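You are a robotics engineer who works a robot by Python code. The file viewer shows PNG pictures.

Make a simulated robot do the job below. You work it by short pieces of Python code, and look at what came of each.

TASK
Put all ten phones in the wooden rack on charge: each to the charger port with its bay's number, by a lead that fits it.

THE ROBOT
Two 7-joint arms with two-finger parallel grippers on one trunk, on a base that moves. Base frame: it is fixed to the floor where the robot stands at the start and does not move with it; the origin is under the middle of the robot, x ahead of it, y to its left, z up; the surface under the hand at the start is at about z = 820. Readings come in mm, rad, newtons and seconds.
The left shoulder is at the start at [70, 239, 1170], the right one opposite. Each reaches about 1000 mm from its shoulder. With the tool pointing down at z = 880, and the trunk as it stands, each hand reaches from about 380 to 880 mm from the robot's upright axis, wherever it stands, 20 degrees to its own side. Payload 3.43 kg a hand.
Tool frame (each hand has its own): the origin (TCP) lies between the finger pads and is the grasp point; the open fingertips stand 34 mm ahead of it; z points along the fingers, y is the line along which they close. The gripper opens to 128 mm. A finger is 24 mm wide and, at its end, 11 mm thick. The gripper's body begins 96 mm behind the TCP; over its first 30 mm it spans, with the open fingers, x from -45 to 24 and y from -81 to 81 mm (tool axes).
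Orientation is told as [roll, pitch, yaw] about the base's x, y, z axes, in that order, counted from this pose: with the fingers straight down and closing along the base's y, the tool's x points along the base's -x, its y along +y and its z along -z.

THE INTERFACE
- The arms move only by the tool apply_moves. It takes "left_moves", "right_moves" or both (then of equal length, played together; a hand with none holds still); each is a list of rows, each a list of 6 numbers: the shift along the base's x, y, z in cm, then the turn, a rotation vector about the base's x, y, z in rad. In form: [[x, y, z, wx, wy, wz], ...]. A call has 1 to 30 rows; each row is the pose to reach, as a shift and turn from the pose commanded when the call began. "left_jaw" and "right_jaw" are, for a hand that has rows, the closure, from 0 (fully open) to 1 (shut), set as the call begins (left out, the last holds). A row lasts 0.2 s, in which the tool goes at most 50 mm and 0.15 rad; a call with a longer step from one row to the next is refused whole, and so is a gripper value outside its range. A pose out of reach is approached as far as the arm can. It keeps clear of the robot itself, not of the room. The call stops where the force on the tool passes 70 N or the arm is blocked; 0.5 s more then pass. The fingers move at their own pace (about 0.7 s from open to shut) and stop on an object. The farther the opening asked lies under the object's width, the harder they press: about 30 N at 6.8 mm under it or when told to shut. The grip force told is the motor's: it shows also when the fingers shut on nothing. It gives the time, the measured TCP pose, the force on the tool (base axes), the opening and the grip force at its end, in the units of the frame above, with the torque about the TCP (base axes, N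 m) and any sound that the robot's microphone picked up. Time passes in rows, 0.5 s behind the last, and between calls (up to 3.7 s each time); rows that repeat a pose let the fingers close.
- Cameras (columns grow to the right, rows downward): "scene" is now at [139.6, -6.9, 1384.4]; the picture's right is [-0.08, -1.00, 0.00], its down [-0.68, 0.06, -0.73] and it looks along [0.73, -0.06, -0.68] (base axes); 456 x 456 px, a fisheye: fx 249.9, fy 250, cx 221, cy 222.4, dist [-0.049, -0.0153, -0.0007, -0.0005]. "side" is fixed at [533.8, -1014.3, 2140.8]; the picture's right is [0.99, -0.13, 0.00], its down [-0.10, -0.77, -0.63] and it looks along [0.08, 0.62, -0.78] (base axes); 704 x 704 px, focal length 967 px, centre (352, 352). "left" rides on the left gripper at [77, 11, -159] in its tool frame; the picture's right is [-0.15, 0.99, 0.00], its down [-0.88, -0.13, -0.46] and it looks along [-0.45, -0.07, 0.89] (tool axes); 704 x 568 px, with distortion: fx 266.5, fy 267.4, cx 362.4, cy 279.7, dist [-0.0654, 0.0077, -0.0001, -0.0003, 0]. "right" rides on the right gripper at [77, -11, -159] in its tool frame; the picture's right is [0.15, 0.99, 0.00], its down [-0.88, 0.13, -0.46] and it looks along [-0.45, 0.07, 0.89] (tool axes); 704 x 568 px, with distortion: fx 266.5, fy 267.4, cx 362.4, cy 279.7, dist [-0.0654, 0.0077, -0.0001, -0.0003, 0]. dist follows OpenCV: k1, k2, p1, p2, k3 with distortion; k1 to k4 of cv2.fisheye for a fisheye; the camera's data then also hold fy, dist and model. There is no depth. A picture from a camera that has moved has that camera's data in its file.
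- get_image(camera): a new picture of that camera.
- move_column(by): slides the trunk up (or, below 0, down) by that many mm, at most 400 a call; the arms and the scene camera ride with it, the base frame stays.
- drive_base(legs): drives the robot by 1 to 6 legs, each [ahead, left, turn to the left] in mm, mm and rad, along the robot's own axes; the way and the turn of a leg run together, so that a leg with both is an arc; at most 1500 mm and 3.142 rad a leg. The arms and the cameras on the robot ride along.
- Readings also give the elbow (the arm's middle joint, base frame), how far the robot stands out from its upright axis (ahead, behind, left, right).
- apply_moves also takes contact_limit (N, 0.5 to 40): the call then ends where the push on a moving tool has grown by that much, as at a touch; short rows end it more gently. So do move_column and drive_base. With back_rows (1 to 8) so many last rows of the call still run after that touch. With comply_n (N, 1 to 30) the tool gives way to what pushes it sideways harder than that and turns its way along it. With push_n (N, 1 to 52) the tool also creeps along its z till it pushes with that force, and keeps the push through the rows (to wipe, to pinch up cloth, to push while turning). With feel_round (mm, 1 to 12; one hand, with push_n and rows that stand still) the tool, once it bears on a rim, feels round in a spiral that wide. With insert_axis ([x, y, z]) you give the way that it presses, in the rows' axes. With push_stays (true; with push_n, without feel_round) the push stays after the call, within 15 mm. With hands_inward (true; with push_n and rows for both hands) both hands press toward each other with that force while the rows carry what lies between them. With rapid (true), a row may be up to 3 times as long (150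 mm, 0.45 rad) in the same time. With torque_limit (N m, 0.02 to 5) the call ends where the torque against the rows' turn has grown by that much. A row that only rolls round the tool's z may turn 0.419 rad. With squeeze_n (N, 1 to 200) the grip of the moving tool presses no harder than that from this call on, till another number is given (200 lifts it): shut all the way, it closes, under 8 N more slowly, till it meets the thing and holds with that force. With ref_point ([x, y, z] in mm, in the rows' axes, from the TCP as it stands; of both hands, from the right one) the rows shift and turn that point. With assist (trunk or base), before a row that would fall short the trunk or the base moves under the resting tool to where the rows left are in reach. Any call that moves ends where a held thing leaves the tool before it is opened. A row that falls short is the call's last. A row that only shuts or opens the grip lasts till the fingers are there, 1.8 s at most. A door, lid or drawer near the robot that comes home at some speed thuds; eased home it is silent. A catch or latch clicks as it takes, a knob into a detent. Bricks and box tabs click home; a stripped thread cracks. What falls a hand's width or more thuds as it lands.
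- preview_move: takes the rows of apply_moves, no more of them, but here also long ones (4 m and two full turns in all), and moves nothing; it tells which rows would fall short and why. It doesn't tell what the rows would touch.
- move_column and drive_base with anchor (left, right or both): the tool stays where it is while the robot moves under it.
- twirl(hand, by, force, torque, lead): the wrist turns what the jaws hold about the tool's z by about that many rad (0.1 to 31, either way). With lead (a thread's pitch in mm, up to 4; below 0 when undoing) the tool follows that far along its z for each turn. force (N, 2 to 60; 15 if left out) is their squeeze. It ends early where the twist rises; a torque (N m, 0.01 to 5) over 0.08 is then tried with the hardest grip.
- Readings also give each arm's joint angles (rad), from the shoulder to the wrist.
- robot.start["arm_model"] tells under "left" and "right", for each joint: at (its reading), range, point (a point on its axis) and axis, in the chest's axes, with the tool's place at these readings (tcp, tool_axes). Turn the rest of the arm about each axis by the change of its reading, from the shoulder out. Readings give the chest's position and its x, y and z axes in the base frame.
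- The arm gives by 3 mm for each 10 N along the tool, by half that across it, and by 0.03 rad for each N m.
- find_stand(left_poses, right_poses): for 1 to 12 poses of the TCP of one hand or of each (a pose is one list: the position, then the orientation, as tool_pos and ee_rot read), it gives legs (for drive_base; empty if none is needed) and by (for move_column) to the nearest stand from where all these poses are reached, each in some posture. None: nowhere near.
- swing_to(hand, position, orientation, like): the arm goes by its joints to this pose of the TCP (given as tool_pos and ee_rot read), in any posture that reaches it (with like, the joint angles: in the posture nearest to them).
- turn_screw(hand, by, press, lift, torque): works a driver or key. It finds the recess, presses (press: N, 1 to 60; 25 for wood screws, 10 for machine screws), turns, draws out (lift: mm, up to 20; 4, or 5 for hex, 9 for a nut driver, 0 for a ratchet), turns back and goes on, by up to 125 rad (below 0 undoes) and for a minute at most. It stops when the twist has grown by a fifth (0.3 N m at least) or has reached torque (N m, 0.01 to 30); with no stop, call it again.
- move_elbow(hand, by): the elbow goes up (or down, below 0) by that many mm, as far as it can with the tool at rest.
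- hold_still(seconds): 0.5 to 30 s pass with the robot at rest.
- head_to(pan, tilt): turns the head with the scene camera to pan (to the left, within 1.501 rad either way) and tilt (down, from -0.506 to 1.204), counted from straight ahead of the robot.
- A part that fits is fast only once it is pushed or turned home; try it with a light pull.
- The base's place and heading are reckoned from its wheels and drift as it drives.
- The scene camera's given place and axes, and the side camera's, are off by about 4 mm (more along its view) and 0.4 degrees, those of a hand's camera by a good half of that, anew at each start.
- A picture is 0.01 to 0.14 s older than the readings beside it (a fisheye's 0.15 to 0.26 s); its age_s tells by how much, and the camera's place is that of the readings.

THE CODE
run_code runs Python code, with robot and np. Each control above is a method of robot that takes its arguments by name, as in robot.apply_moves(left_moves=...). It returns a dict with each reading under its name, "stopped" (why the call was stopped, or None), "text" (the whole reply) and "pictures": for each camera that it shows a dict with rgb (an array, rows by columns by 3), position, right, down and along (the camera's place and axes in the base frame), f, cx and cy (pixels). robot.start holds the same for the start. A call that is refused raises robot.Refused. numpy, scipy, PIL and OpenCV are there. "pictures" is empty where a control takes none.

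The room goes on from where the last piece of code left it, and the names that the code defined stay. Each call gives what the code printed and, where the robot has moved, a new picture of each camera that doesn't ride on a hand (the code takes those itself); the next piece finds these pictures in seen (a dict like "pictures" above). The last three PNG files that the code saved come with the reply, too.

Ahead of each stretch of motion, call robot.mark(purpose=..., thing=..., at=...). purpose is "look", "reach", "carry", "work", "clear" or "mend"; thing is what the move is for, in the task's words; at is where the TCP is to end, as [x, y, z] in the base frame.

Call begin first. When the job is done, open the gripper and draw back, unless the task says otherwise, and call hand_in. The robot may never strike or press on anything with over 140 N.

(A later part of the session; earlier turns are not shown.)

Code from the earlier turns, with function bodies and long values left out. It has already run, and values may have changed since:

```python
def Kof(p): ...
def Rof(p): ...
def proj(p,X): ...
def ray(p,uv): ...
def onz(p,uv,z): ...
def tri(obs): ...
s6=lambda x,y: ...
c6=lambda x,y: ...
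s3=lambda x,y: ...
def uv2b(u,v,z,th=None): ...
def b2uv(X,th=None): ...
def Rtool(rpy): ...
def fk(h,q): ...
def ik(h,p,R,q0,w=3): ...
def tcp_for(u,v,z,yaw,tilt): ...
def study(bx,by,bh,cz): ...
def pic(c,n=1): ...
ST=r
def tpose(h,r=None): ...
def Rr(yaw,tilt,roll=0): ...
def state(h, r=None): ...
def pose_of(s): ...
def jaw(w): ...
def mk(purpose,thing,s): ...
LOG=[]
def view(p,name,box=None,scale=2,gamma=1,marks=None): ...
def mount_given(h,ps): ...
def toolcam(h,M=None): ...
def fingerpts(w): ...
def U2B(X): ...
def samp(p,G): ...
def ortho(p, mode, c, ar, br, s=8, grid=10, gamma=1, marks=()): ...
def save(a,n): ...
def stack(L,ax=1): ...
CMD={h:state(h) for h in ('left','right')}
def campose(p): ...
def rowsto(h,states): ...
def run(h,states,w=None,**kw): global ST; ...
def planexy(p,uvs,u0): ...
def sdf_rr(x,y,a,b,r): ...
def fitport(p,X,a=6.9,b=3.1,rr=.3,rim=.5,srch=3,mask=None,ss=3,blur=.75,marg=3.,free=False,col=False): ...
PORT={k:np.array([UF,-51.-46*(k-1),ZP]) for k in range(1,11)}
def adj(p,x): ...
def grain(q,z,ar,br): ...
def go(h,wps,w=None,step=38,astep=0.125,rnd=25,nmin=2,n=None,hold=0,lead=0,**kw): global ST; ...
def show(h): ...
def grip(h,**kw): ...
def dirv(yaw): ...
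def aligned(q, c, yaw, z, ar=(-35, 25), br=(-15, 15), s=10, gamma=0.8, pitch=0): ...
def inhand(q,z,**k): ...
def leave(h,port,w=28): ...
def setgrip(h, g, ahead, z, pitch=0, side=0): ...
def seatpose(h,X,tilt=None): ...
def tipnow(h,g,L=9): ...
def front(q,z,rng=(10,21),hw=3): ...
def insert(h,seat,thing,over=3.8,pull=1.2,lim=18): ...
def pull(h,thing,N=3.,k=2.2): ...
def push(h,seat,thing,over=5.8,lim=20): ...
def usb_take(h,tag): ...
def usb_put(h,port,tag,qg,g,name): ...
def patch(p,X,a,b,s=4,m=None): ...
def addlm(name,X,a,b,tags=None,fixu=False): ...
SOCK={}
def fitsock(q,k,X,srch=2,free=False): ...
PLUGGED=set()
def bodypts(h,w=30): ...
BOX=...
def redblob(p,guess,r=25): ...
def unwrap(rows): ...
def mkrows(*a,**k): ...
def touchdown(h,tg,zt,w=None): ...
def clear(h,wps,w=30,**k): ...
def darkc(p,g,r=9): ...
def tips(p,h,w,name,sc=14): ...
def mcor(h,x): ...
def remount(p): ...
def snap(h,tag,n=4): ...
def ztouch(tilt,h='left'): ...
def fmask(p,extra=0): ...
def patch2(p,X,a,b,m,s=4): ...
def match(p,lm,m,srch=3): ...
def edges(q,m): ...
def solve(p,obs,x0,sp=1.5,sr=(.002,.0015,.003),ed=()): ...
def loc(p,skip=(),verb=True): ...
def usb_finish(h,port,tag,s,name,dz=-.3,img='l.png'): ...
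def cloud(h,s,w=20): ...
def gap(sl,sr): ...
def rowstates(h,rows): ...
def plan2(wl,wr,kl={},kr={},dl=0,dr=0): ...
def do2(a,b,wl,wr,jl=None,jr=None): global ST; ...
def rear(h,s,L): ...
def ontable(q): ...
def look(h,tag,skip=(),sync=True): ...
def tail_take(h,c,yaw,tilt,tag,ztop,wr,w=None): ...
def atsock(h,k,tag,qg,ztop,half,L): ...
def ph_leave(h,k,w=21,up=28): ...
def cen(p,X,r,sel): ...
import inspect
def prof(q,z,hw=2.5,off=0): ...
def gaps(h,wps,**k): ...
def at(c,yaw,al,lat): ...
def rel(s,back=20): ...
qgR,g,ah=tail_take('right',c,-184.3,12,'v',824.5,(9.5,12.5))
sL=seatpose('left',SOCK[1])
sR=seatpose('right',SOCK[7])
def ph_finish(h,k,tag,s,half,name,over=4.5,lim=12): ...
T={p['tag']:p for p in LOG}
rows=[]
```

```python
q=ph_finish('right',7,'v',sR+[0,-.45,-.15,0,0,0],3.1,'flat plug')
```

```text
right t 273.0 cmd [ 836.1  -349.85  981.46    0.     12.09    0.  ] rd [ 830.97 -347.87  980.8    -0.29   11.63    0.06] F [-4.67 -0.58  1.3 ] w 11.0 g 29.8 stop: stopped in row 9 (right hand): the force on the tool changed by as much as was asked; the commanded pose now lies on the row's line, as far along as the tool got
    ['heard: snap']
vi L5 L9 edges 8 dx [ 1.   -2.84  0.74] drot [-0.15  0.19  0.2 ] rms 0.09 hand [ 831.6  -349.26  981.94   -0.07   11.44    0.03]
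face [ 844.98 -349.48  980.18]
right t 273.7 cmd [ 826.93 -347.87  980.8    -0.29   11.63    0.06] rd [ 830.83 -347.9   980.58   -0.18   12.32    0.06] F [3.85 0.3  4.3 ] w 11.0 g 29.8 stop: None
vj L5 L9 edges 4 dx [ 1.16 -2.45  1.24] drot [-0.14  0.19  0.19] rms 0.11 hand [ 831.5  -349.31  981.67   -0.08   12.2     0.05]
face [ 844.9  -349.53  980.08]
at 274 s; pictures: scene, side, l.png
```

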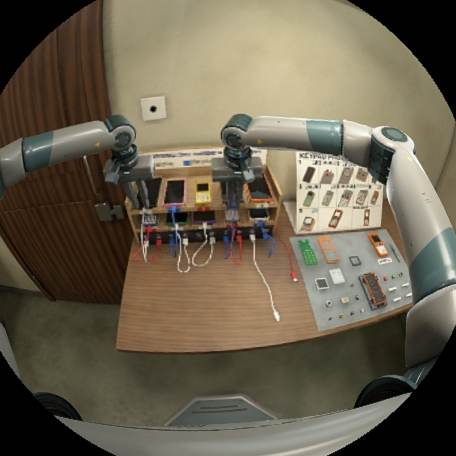

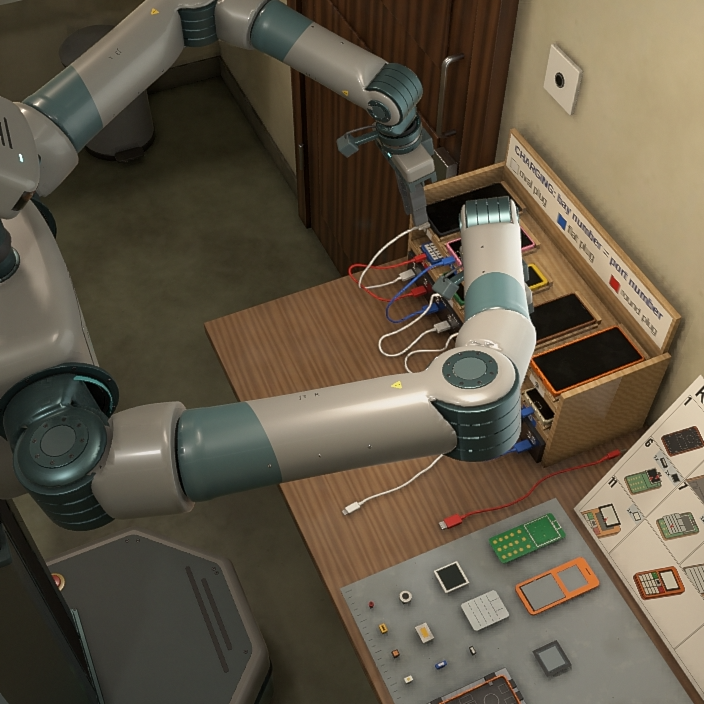

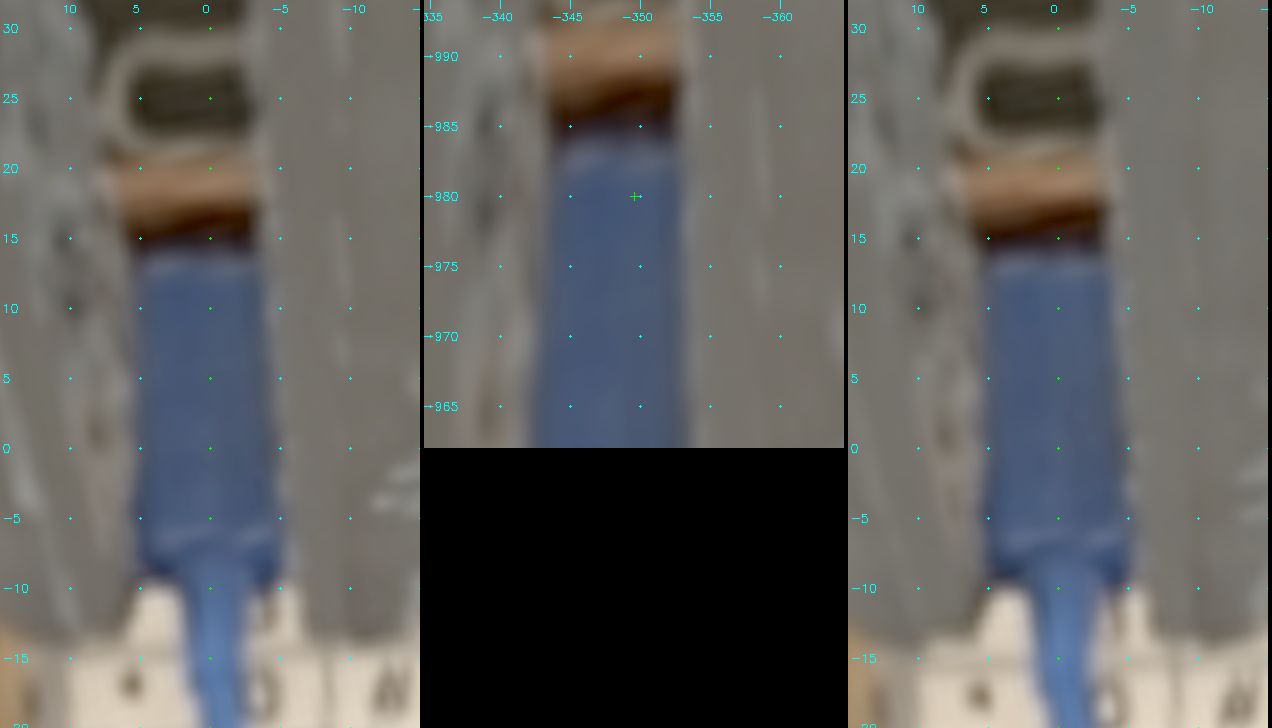

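```python
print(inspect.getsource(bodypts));print(BOX)
ql=look('left','x0',sync=False);qr=LOG[-2]['L']
view(ql,'l.png',(0,0,704,440),2);view(qr,'l2.png',(0,0,704,440),2)
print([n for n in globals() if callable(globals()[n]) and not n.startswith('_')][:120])
```

```text
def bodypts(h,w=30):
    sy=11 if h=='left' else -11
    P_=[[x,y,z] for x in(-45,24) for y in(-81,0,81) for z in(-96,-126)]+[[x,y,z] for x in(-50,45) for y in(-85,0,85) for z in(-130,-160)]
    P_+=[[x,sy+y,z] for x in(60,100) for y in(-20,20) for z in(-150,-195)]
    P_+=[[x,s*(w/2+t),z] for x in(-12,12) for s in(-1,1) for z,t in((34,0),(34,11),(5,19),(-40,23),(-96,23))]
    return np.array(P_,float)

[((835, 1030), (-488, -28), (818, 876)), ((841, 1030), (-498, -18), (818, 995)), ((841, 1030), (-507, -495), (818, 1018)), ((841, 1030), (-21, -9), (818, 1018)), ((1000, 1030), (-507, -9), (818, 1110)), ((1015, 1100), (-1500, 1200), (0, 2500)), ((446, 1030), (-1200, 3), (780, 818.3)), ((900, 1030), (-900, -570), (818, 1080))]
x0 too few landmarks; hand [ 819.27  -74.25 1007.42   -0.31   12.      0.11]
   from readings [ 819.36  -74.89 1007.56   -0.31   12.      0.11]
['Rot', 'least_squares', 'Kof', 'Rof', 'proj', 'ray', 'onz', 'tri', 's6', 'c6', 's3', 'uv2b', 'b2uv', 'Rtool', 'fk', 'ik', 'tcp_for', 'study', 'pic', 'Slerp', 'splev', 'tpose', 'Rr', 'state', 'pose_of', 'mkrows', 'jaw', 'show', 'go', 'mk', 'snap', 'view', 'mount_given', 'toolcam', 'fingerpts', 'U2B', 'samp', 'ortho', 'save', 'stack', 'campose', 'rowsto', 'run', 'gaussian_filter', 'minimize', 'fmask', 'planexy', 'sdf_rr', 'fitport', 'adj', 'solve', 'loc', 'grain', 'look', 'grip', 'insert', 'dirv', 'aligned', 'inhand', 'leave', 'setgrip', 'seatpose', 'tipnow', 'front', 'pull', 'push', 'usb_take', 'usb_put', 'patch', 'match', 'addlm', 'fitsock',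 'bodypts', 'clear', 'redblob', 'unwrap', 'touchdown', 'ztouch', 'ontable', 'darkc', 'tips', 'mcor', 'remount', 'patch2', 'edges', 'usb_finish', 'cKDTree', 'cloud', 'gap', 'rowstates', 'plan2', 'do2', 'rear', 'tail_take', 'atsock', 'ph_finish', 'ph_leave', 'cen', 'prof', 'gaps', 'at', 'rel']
at 274 s; pictures: l.png, l2.png
```

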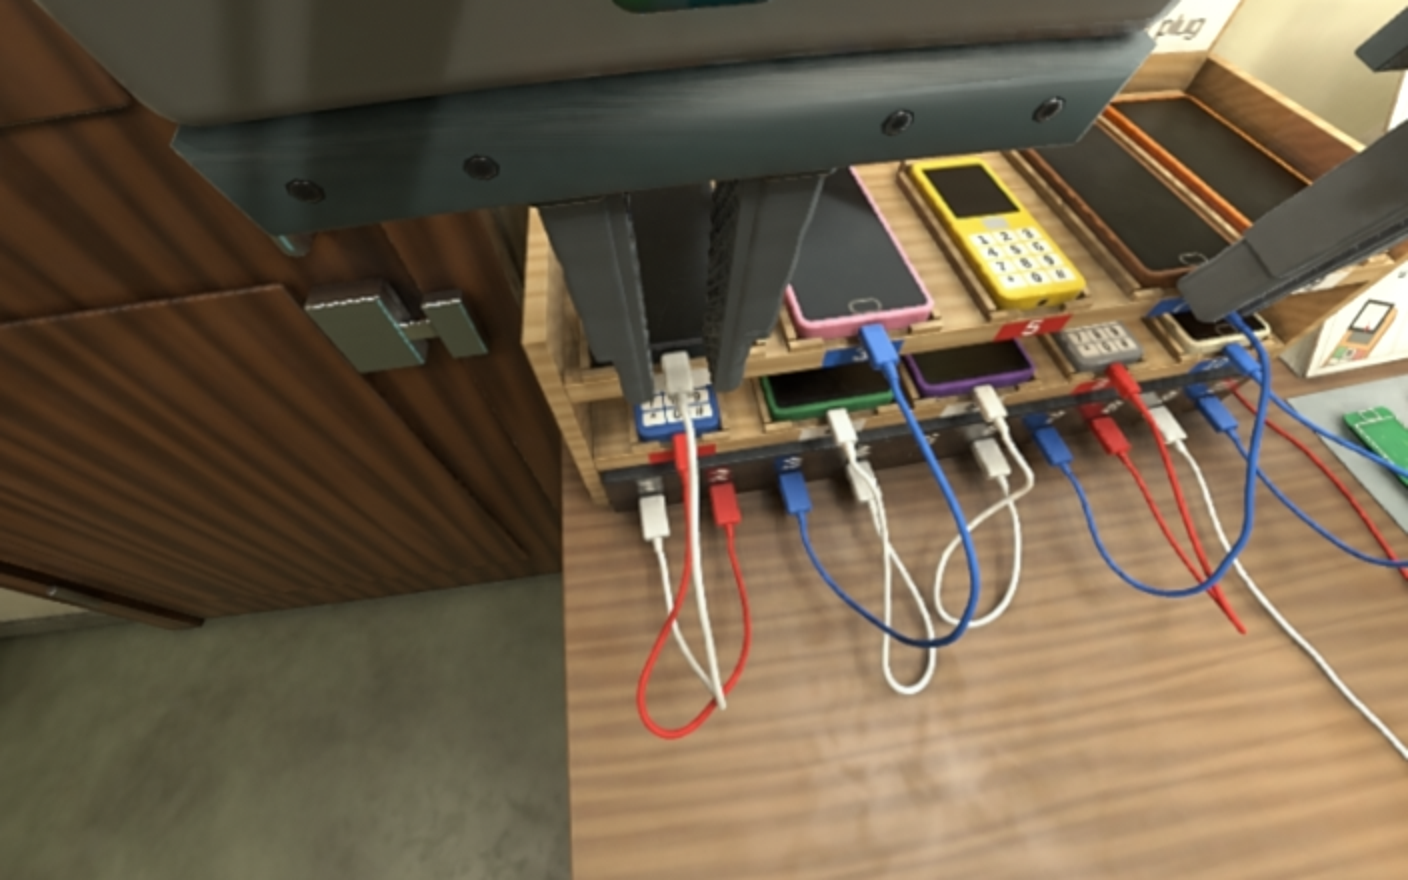

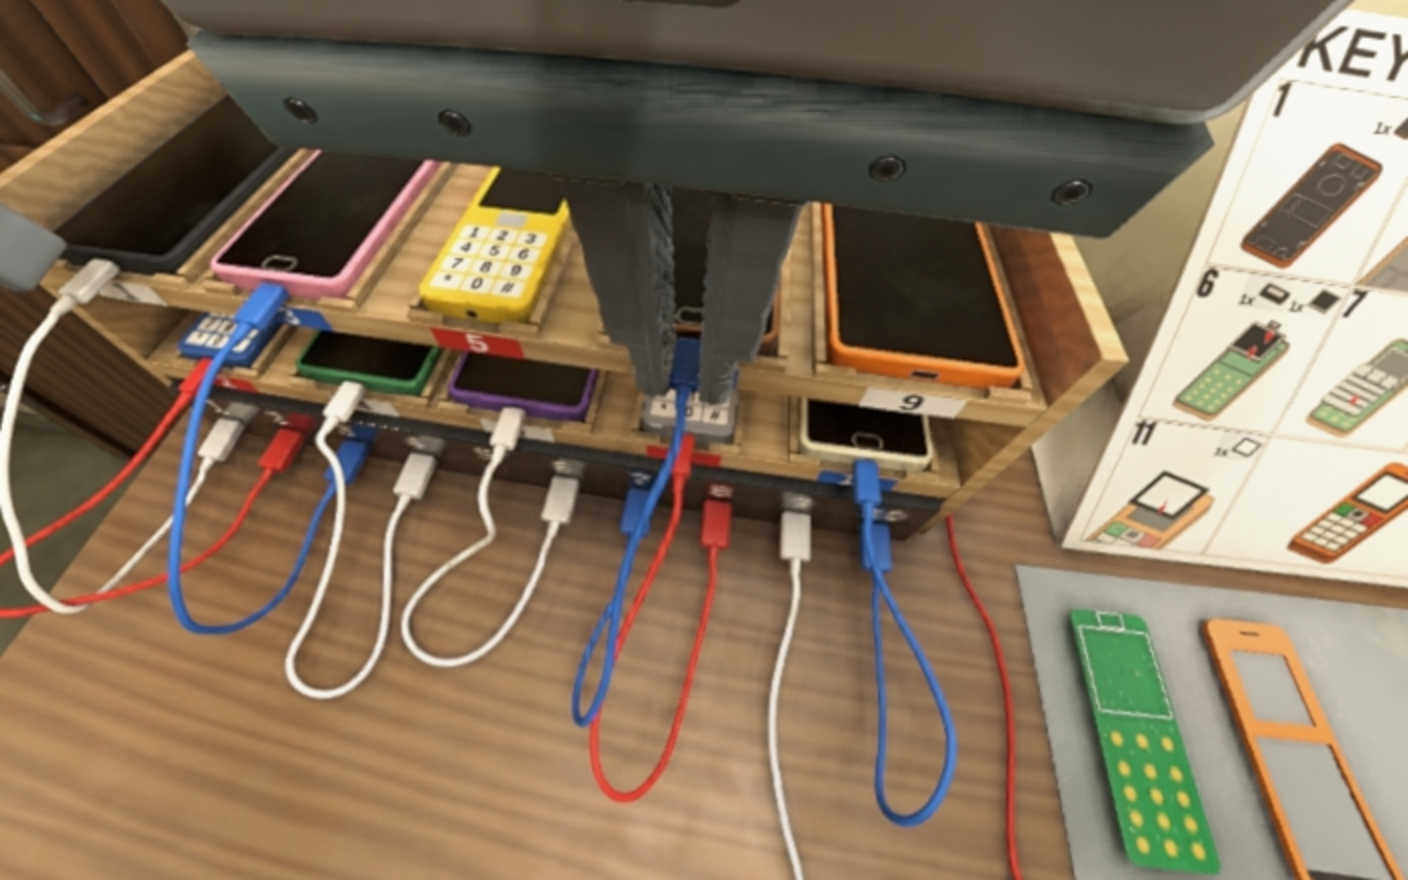

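```python
PL={3:([(890,375),(910,420),(940,475),(965,530),(975,580),(968,620),(950,640),(925,644),(890,634),(850,607),(815,568),(802,520)],[(238,330),(212,365),(195,410),(182,480),(174,550),(175,600),(190,628),(220,631),(260,615),(295,575),(315,525),(335,485)]),
6:([(1000,425),(1018,460),(1031,480),(1015,495),(975,515),(945,550),(937,590),(950,620),(975,625),(1005,605),(1017,560),(1015,520),(1003,480)],[(500,450),(485,485),(486,515),(490,538),(465,558),(425,590),(406,625),(420,655),(450,663),(490,648),(525,605),(545,560),(555,522)]),
7:([(1240,318),(1265,350),(1263,400),(1253,460),(1247,530),(1225,572),(1190,592),(1150,590),(1110,560),(1088,515),(1068,465)],[(682,400),(675,450),(655,495),(630,550),(612,630),(600,695),(585,722),(577,700),(588,650),(610,605),(625,560),(632,535)]),
4:([(850,448),(870,480),(883,520),(887,580),(886,660),(905,691),(925,682),(935,650),(922,605),(895,560),(878,520),(868,500)],[(332,418),(322,440),(338,480),(338,530),(320,590),(292,655),(300,685),(325,695),(360,680),(383,630),(388,560),(405,500)])}
def dens(P,n):
    P=np.array(P,float);P=np.c_[(1408-P[:,0])/2-.5,(880-P[:,1])/2-.5];s=np.r_[0,np.cumsum(np.linalg.norm(np.diff(P,axis=0),axis=1))];t=np.linspace(0,s[-1],n)
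    return np.c_[np.interp(t,s,P[:,0]),np.interp(t,s,P[:,1])]
LOOP={}
for k,(A,B) in PL.items():
    A=dens(A,40);B=dens(B,200)
    ra=np.array([np.ravel(ray(ql,x)) for x in A]);rb=np.array([np.ravel(ray(qr,x)) for x in B])
    ra/=np.linalg.norm(ra,axis=1)[:,None];rb/=np.linalg.norm(rb,axis=1)[:,None];w=np.array(qr['position'])-ql['position']
    n=np.cross(ra[:,None],rb[None]);D=np.abs(n@w)/np.linalg.norm(n,axis=2)
    C=D[0].copy();bk=[]
    for i in range(1,40):
        M=np.full((200,200),1e9)
        for dj in range(0,16):
            j=np.arange(dj,200);M[j,j-dj]=C[j-dj]+.04*(dj-5)**2
        bk.append(M.argmin(1));C=M.min(1)+D[i]
    j=C.argmin();J=[j]
    for b_ in bk[::-1]: j=b_[j];J.append(j)
    J=J[::-1];X=[]
    for i,j in enumerate(J):
        t=np.linalg.lstsq(np.c_[ra[i],-rb[j]],w,rcond=None)[0];X.append(b2uv(ql['position']+t[0]*ra[i]))
    LOOP[k]=np.array(X);print(k,np.round(LOOP[k][::3]).astype(int).tolist())
```

```text
3 [[818, -167, 982], [801, -167, 981], [786, -169, 978], [773, -173, 973], [759, -176, 968], [747, -178, 960], [735, -178, 951], [724, -176, 935], [722, -172, 903], [731, -165, 879], [745, -158, 859], [762, -150, 846], [782, -144, 841], [805, -144, 842]]
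6 [[820, -259, 901], [801, -259, 901], [788, -263, 892], [787, -257, 868], [785, -245, 850], [775, -231, 838], [760, -219, 834], [743, -217, 829], [733, -231, 822], [737, -252, 824], [751, -266, 826], [768, -276, 831], [787, -280, 837], [807, -282, 843]]
7 [[817, -350, 984], [800, -350, 981], [786, -345, 972], [772, -340, 961], [759, -338, 948], [746, -336, 935], [733, -334, 920], [722, -330, 902], [719, -326, 880], [725, -320, 863], [741, -317, 853], [761, -320, 847], [783, -324, 845], [807, -327, 848]]
4 [[821, -167, 904], [804, -173, 899], [789, -178, 883], [773, -179, 869], [756, -176, 860], [739, -172, 850], [723, -168, 842], [707, -178, 827], [716, -197, 823], [732, -203, 829], [751, -201, 834], [769, -195, 837], [789, -192, 840], [810, -189, 842]]
at 274 s; pictures: none, as the robot has not moved
```

```python
T={p['tag']:p for p in LOG}
ims=[]
for t,p in T.items():
    qq=p.get('L',p)
    try:
        px=np.ravel(proj(qq,U2B([664,-530,826])))
    except Exception as e: print(e);break
    d=U2B([664,-530,826])-qq['position']
    if 20<px[0]<684 and 20<px[1]<400 and d@qq['along']>0 and np.linalg.norm(d)<380: print(t,p['hand'],'obs' in qq,px.round(),np.linalg.norm(d).round());ims.append((t,qq))
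save(stack([aligned(qq,(667,-530),-180,826,(-40,30),(-18,18),8) for t,qq in ims[-5:]]),'l.png')
```

```text
g1 right True [240.  51.] 192.0
g1b right True [240.  50.] 192.0
g2 right True [208.  40.] 166.0
hg right True [206.  38.] 166.0
i1 right True [106.  28.] 190.0
ig right True [106.  28.] 189.0
j1 right True [333. 342.] 379.0
jg right True [330. 361.] 357.0
kp left True [106.  78.] 318.0
m1 right False [510.  21.] 218.0
ki left True [93. 51.] 322.0
kj left True [91. 50.] 320.0
o0 right True [377. 218.] 303.0
t1 right True [466. 366.] 365.0
tt right True [398. 392.] 352.0
tg right True [398. 392.] 353.0
t2 right True [176. 323.] 375.0
at 274 s; pictures: l.png
```

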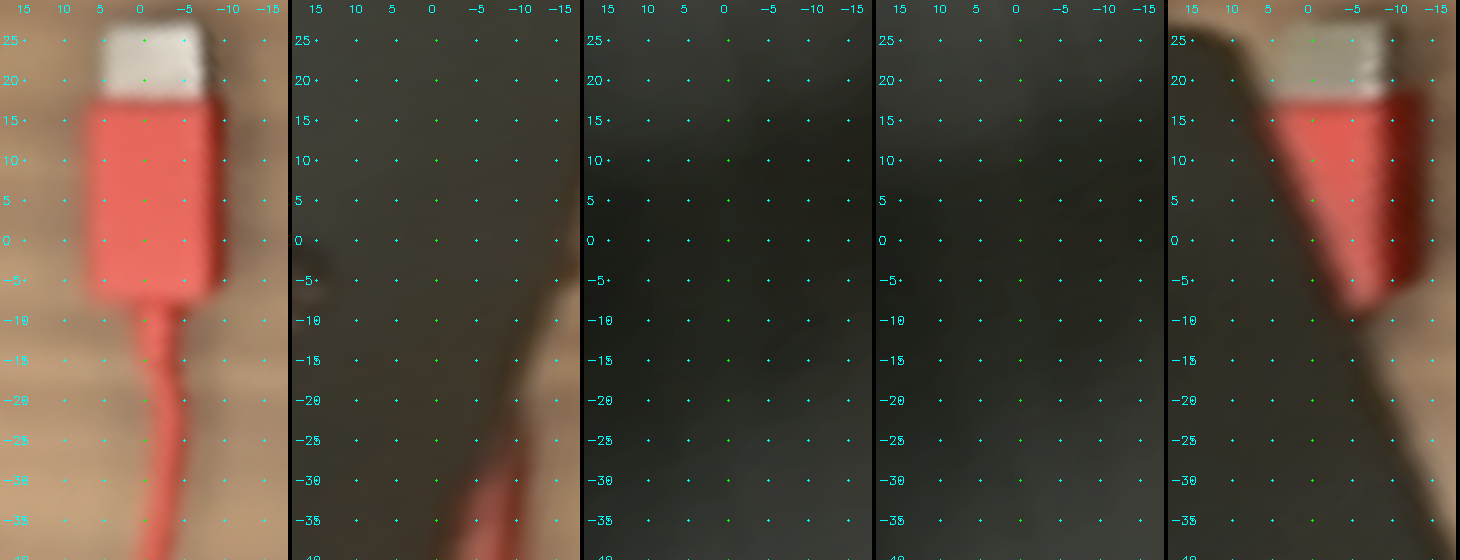

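```python
def dclear(h,states,w=27):
    o=[]
    for x in states:
        X=b2uv(cloud(h,x,w));o.append(int(min(np.linalg.norm(np.maximum(0,np.maximum(np.array(bb)[:,0]-X,X-np.array(bb)[:,1])),axis=1).min() for bb in BOX[:6]+BOX[7:])))
    return o
gR3=[665.2,-529.3,ztouch(22,'right'),-186,22];hovR3=[660,-530,851,-186,22]
print(dclear('right',[gR3,hovR3]))
svR=CMD['right'].copy();eR=svR+[-12,0,28,0,0,0];CMD['right']=eR.copy()
wr=[(760,-410,1020,-25,13),(650,-510,965,-110,17),(632,-535,895,-175,21),hovR3]
wl=[(765,-50,1020,12,12),(665,-10,985,80,12),(590,-25,925,145,12),(570,-45,900,170,12)]
k=dict(astep=.142,n=27)
a,b,ok=plan2(wl,wr,k,k)
print(dclear('right',rowstates('right',b)),dclear('left',rowstates('left',a)))
CMD['right']=svR
```

```text
[11, 13]
27 gap [122, 140, 155, 166, 175, 170, 167, 168, 167, 164, 165, 168, 172, 177, 183, 191, 202, 216, 235, 255, 272, 286, 303, 318, 321, 324, 326]
every row is in reach
[27, 39, 51, 61, 68, 73, 80, 87, 96, 104, 114, 124, 125, 121, 114, 108, 105, 103, 104, 108, 91, 72, 58, 49, 37, 17, 13] [31, 53, 64, 72, 78, 85, 92, 100, 108, 117, 127, 136, 137, 137, 135, 133, 133, 134, 138, 144, 152, 161, 158, 154, 151, 148, 147]
at 274 s; pictures: scene, side
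```

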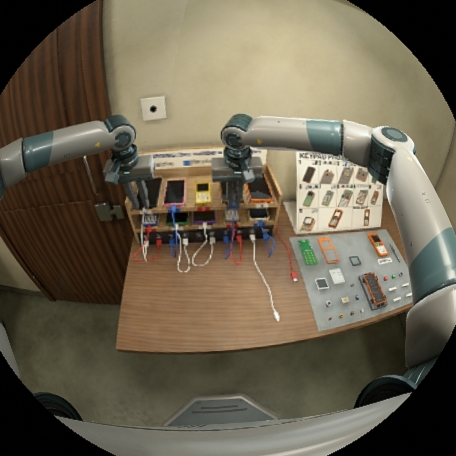

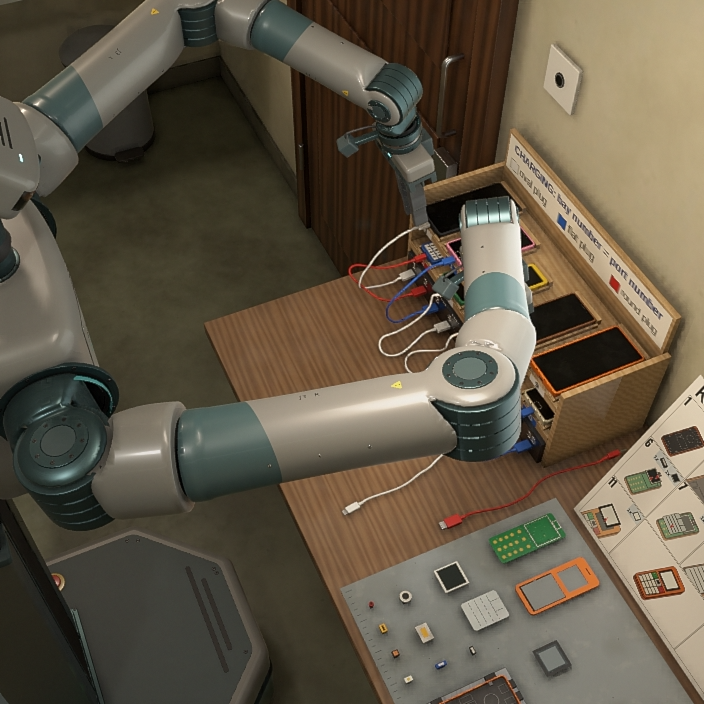

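```python
mk('clear','let go of the plug in phone 7',eR);go('right',[eR],w=21,lead=1,step=20)
a,b,ok=plan2(wl,wr,k,k);assert ok
mk('reach','USB plug of the last red lead',gR3)
do2(a,b,wl,wr,jl=20,jr=29)
h='right';q=look(h,'y1');print(campose(q))
save(aligned(q,gR3[:2],-180,826,(-25,35),(-25,25),12),'l.png');view(q,'l2.png',None,1.5)
```

```text
right t 276.2 cmd [ 817.42 -349.31 1009.67   -0.08   12.2     0.05] rd [ 816.63 -347.6  1007.32   -0.29   11.8     0.06] F [0.37 0.2  0.4 ] w 20.9 g 0.0 stop: None
27 gap [122, 140, 155, 166, 175, 170, 167, 168, 167, 164, 165, 168, 172, 177, 183, 191, 202, 216, 235, 255, 272, 286, 303, 318, 321, 324, 326]
every row is in reach
left t 282.3 cmd [570. -45. 900. 170.  12.   0.] rd [571.92 -43.9  901.61 169.37  11.75  -0.22] F [0.53 0.36 0.1 ] w 19.6 g 0.1 stop: None
right t 282.3 cmd [ 660. -530.  851. -186.   22.    0.] rd [ 659.64 -529.68  849.06 -186.04   21.94   -0.11] F [-0.15 -0.16  0.  ] w 28.7 g 0.1 stop: None
y1 too few landmarks; hand [ 659.02 -535.51  849.33 -185.86   22.04   -0.07]
   from readings [ 658.02 -531.87  849.81 -185.86   22.04   -0.07]
[ 658.02 -531.87  849.81 -185.86   22.04   -0.07]
at 282 s; pictures: scene, side, l.png, l2.png
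```

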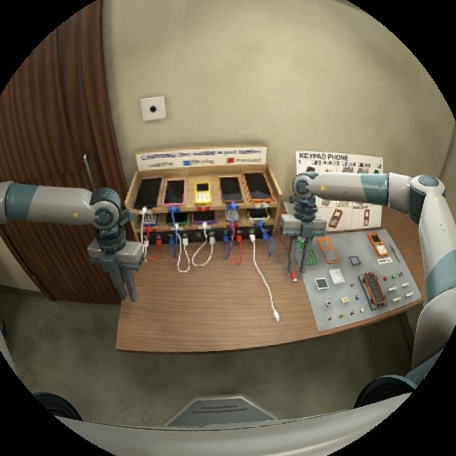

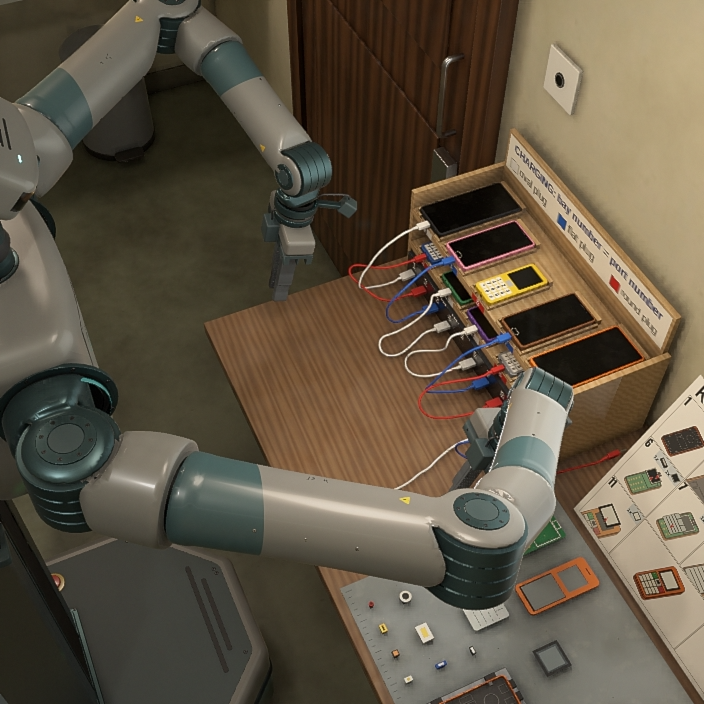

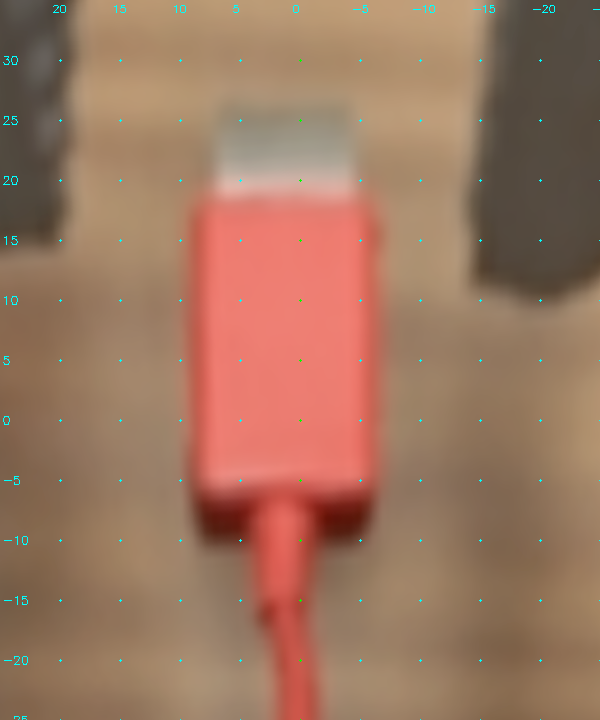

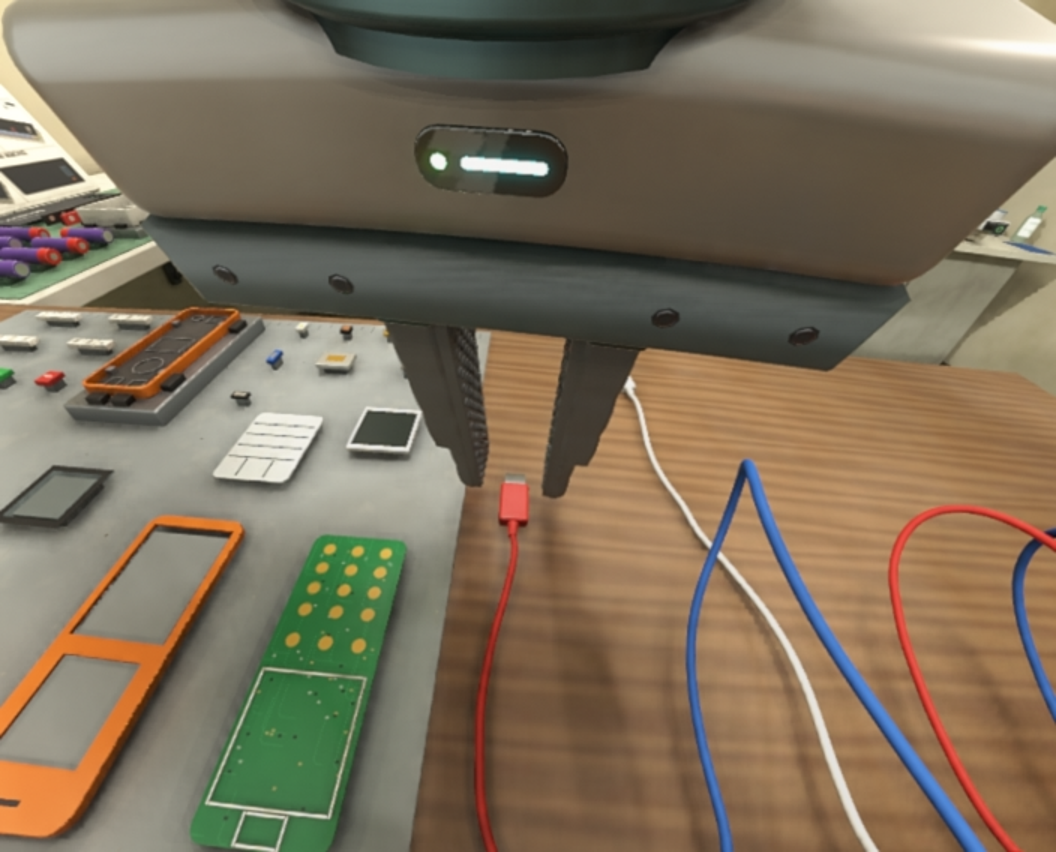

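```python
CMD[h]=campose(q);c=at(gR3[:2],-180,2.8,1.3)
touchdown(h,[*c,0,-186,22],ztouch(22,h),w=24);assert ST['stopped']
q=look(h,'yt',sync=False);g=campose(q);dz=g[2]-ztouch(g[4],h);print('touch height off by',dz);q=ontable(q)
save(inhand(q,826,s=14),'l.png');assert abs(dz)<2.2
CMD[h]=campose(q);grip(h);assert 13.5<ST['right_grip_width']<16
qg=ontable(look(h,'yg',sync=False));g=campose(qg);ah=front(qg,826);CMD[h]=g.copy();print(g,ah)
setgrip(h,g,ah,822.2);qgR=qg
save(stack([inhand(q,826,s=14),inhand(qg,826,s=14)]),'l.png')
```

```text
right t 285.0 cmd [ 662.4 -530.6  820.5 -186.    22.     0. ] rd [ 663.86 -527.03  824.28 -186.51   22.      0.16] F [ 0.09 -0.76  1.  ] w 23.6 g 0.1 stop: stopped in row 11 (right hand): the force on the tool changed by as much as was asked; the commanded pose now lies on the row's line, as far along as the tool got
yt too few landmarks; hand [ 662.89 -534.47  824.8  -186.28   21.89    0.43]
   from readings [ 662.07 -530.02  825.15 -186.28   21.89    0.43]
touch height off by 0.17151770622308504
right t 285.5 cmd [ 662.07 -530.02  824.97 -186.28   21.89    0.43] rd [ 663.95 -527.06  824.28 -186.51   22.      0.16] F [ 0.75 -0.64  0.3 ] w 14.6 g 30.5 stop: None
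yg too few landmarks; hand [ 662.93 -534.49  824.74 -186.28   21.95    0.42]
   from readings [ 662.14 -530.05  825.12 -186.28   21.95    0.42]
[ 662.14 -530.05  824.99 -186.28   21.95    0.42] 17.099999999999973
at 286 s; pictures: scene, side, l.png
```

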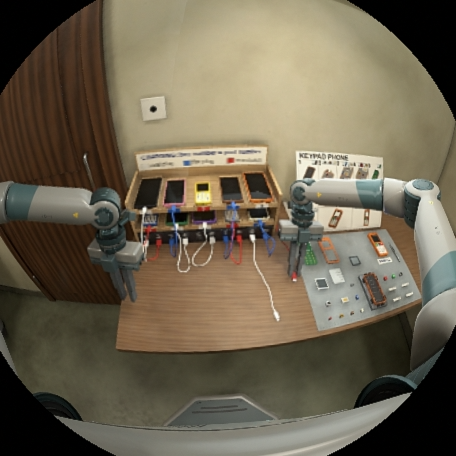

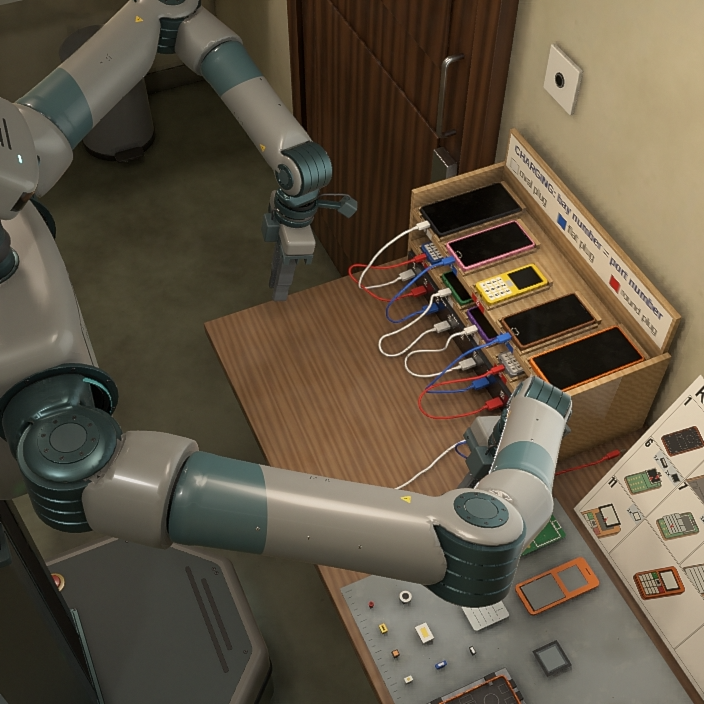

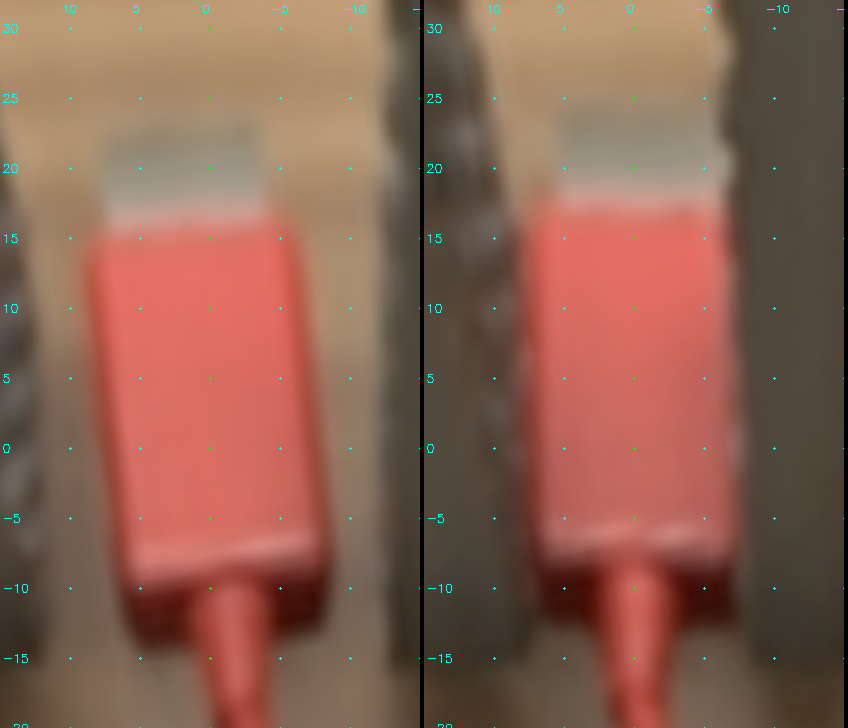

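```python
sR=seatpose('right',PORT[5]);preR=sR+[-14.5,0,0,0,0,0];print(sR)
w1=[(654,-531,850,-186,22),(620,-533,930,-184,22),(575,-535,1040,-172,22),(555,-515,1118,-140,22),(552,-400,1125,-75,22),(556,-290,1122,-18,22),(562,-226,1104,0,22)]
k1=dict(astep=.145,step=46,rnd=45)
rows=mkrows(h,w1,**k1);print(len(rows),dclear(h,rowstates(h,rows)));print(robot.preview_move(right_moves=rows[:30])['text'][:400]);gaps(h,w1,**k1)
sv=CMD[h].copy();CMD[h]=np.r_[w1[-1],0.].astype(float)
w2=[(582,-224,1078,0,22),(658,-225,1025,0,22),(738,-228,958,0,22),(788,-229,905,0,22),(800,-231,865,0,sR[4]),preR]
gaps(h,w2,step=26);print(dclear(h,rowstates(h,mkrows(h,w2,step=26)),15));CMD[h]=sv
```

```text
[ 817.9  -234.98  842.79    0.     21.95    0.  ]
28 [15, 41, 74, 116, 158, 195, 223, 249, 265, 269, 271, 272, 273, 277, 282, 285, 287, 287, 287, 288, 288, 289, 291, 292, 293, 292, 291, 290]
every row is in reach
gap [325, 321, 317, 318, 317, 313, 310, 305, 281, 259, 238, 220, 203, 189, 179, 167, 161, 161, 166, 159, 144, 133, 123, 116, 106, 86, 67, 58]
gap [51, 47, 44, 41, 38, 34, 34, 30, 37, 39, 44, 50, 52, 61, 64, 64]
[278, 255, 232, 208, 185, 163, 142, 123, 104, 86, 68, 52, 39, 25, 21, 20]
at 286 s; pictures: scene, side
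```

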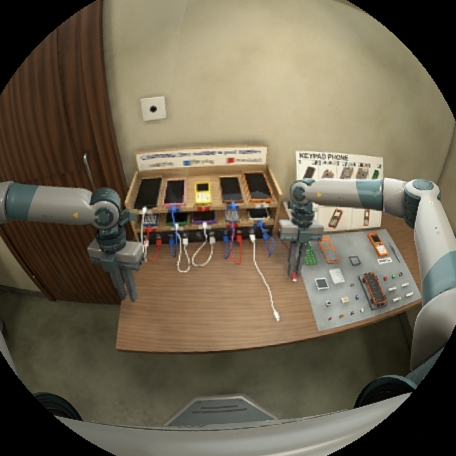

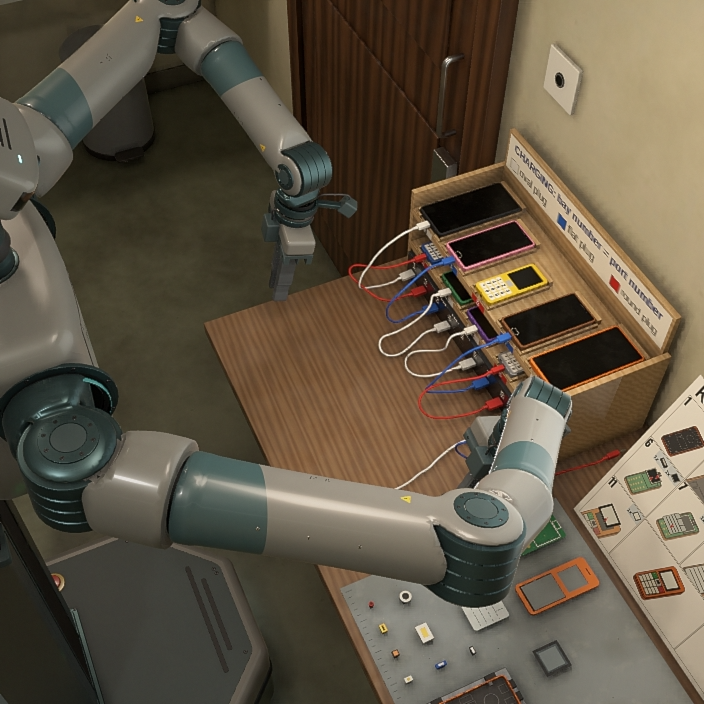

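```python
w1=[(654,-531,850,-186,22),(625,-535,925,-173,22),(590,-546,1015,-150,22),(568,-555,1085,-124,22),(560,-545,1120,-102,22),(555,-420,1125,-58,22),(556,-290,1122,-14,22),(562,-228,1106,0,22)]
k1=dict(astep=.135,step=44,rnd=45,n=30)
rows=mkrows(h,w1,**k1);st=rowstates(h,rows);dc=dclear(h,st);print(dc,[int(x[2]) for x in st]);t=robot.preview_move(right_moves=rows)['text'];print(t[:300]);gaps(h,w1,**k1)
assert 'every row is in reach' in t and min(dc)>10
mk('carry','last red lead: USB plug to port 5',preR)
go(h,w1,**k1)
ql=look('left','x1',sync=False);view(ql,'l.png',None,1.5)
q=look(h,'y2',sync=False);view(q,'l2.png',None,1.5)
```

```text
[13, 33, 62, 90, 119, 149, 179, 207, 223, 236, 249, 259, 263, 265, 267, 270, 273, 275, 279, 285, 286, 287, 289, 290, 292, 294, 295, 294, 292, 291] [846, 881, 916, 946, 973, 997, 1019, 1039, 1057, 1074, 1088, 1100, 1110, 1116, 1119, 1121, 1122, 1123, 1123, 1124, 1124, 1124, 1123, 1123, 1122, 1121, 1119, 1114, 1109, 1105]
every row is in reach
gap [326, 320, 317, 312, 307, 306, 310, 304, 293, 285, 281, 279, 275, 267, 256, 241, 228, 219, 215, 213, 201, 183, 167, 152, 140, 129, 113, 91, 70, 60]
right t 292.6 cmd [ 562. -228. 1106.    0.   22.    0.] rd [ 563.   -226.56 1102.76   -0.24   21.49   -0.43] F [-1.28 -0.45  0.4 ] w 14.6 g 30.0 stop: None
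x1 too few landmarks; hand [572.73 -47.26 900.29 169.84  11.75  -0.21]
   from readings [570.53 -44.78 900.17 169.84  11.75  -0.21]
y2 too few landmarks; hand [ 563.07 -227.2  1104.61   -0.02   21.67   -0.62]
   from readings [ 562.52 -227.63 1104.3    -0.02   21.67   -0.62]
at 297 s; pictures: scene, side, l.png, l2.png
```

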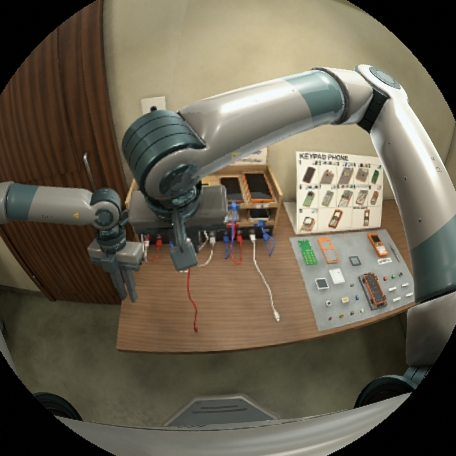

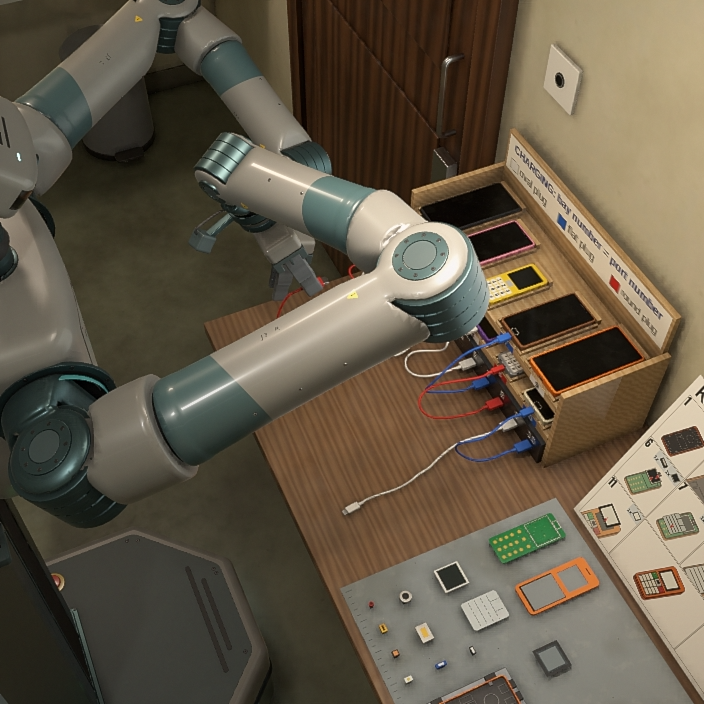

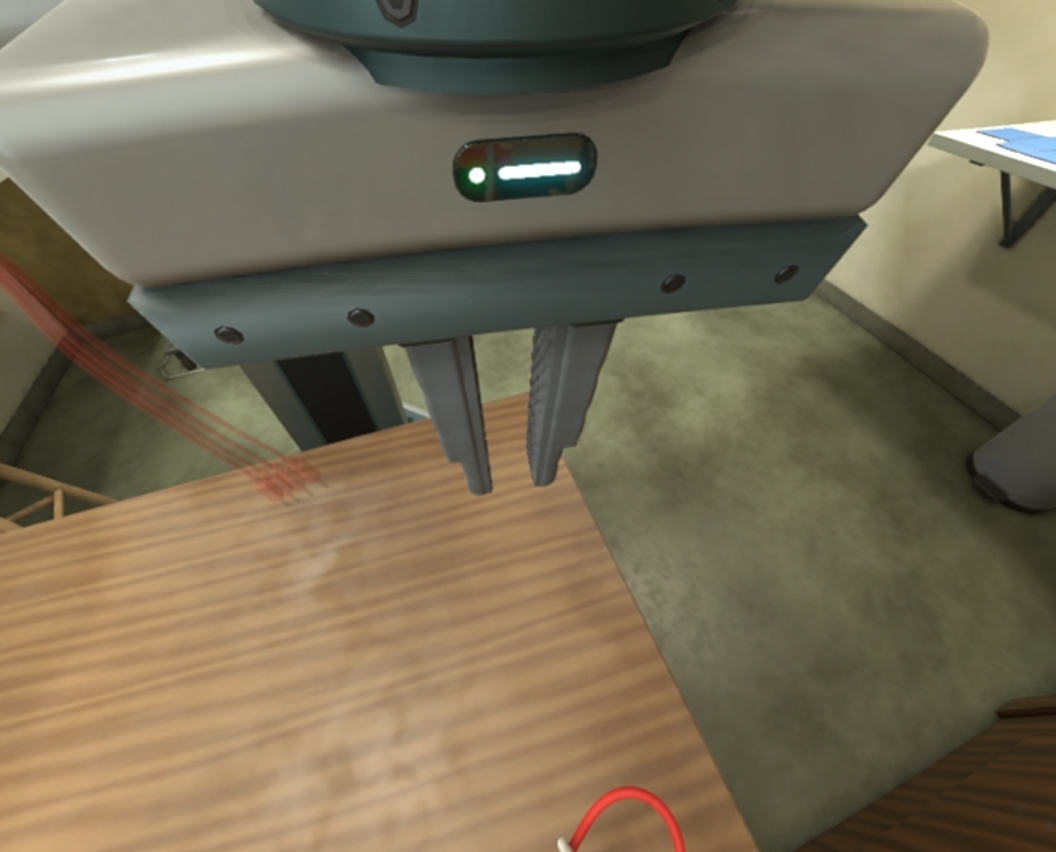

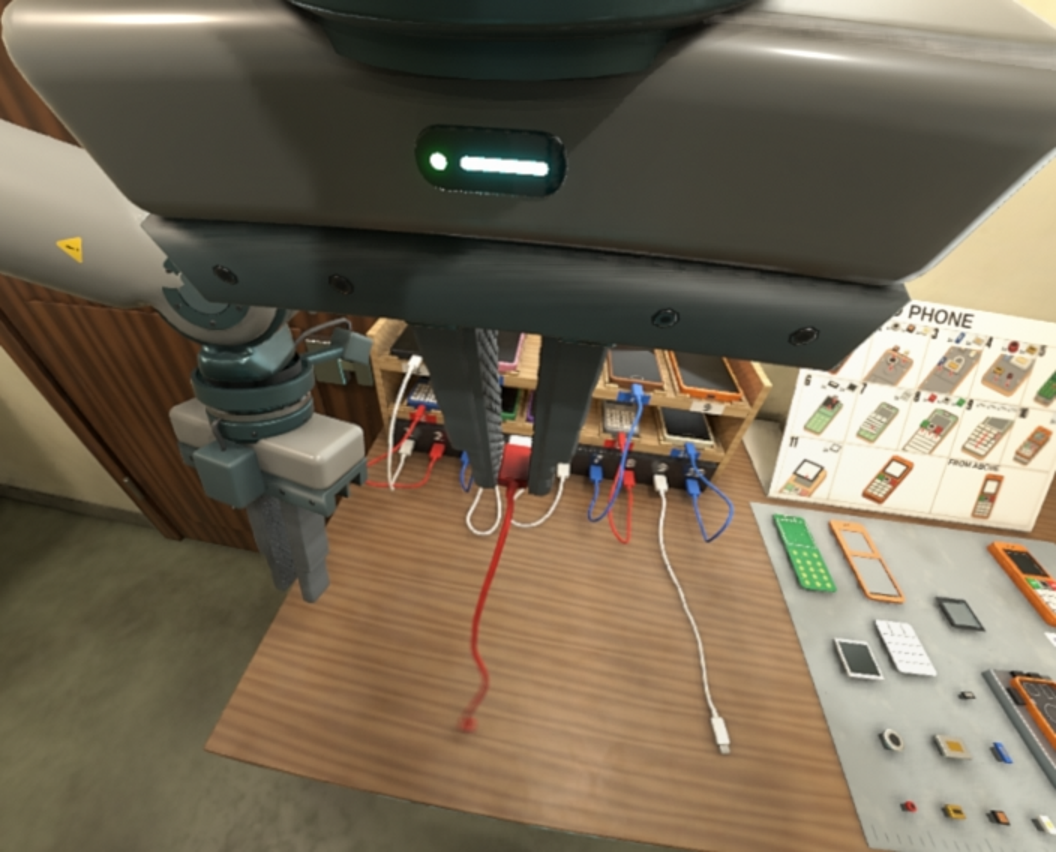

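```python
CMD[h]=campose(q)
w2=[(584,-232,1078,0,22),(658,-234,1025,0,22),(738,-232,958,0,22),(788,-229,905,0,22),(800,-231,865,0,sR[4]),preR]
clear(h,w2,w=15,step=26);gaps(h,w2,step=26)
go(h,w2,step=26)
q=look(h,'yp');gq=campose(q);print('tip err',tipnow(h,gq,9)-PORT[5]);X=PORT[5]
save(stack([inhand(qgR,826,s=14,gamma=.7),inhand(q,3.8+tipnow(h,gq,0)[2],s=14,gamma=.7),ortho(q,'front',835,(X[2]-18,X[2]+14),(X[1]-15,X[1]+15),14,5,.6,marks=[(X[2],X[1])])]),'l.png');view(q,'l2.png',(0,0,704,440),2)
ql=look('left','x2',sync=False);view(ql,'l3.png',None,1.5)
```

```text
rows 16 rack clearance [278, 255, 232, 208, 185, 163, 142, 123, 104, 86, 69, 52, 39, 26, 22, 20] | every row is in reach
gap [54, 54, 52, 49, 46, 43, 40, 33, 40, 42, 46, 51, 52, 61, 64, 64]
right t 300.4 cmd [ 803.4  -234.98  842.79    0.     21.95    0.  ] rd [ 803.6  -231.65  844.3    -0.23   22.12    0.05] F [-0.51  0.05 -0.1 ] w 14.6 g 30.4 stop: None
yp d1 d2 d3 d5 d6 d7 d8 d9 d10 L2 L4 L8 edges 4 dx [-0.02 -2.72 -0.44] drot [-0.05  0.03  0.04] rms 0.1 hand [ 801.5  -234.    845.02   -0.05   21.98    0.15]
tip err [-7.4   0.97  2.25]
x2 too few landmarks; hand [572.78 -47.25 900.36 169.83  11.73  -0.21]
   from readings [570.55 -44.78 900.26 169.83  11.73  -0.21]
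at 300 s; pictures: scene, side, l.png, l2.png, l3.png
```

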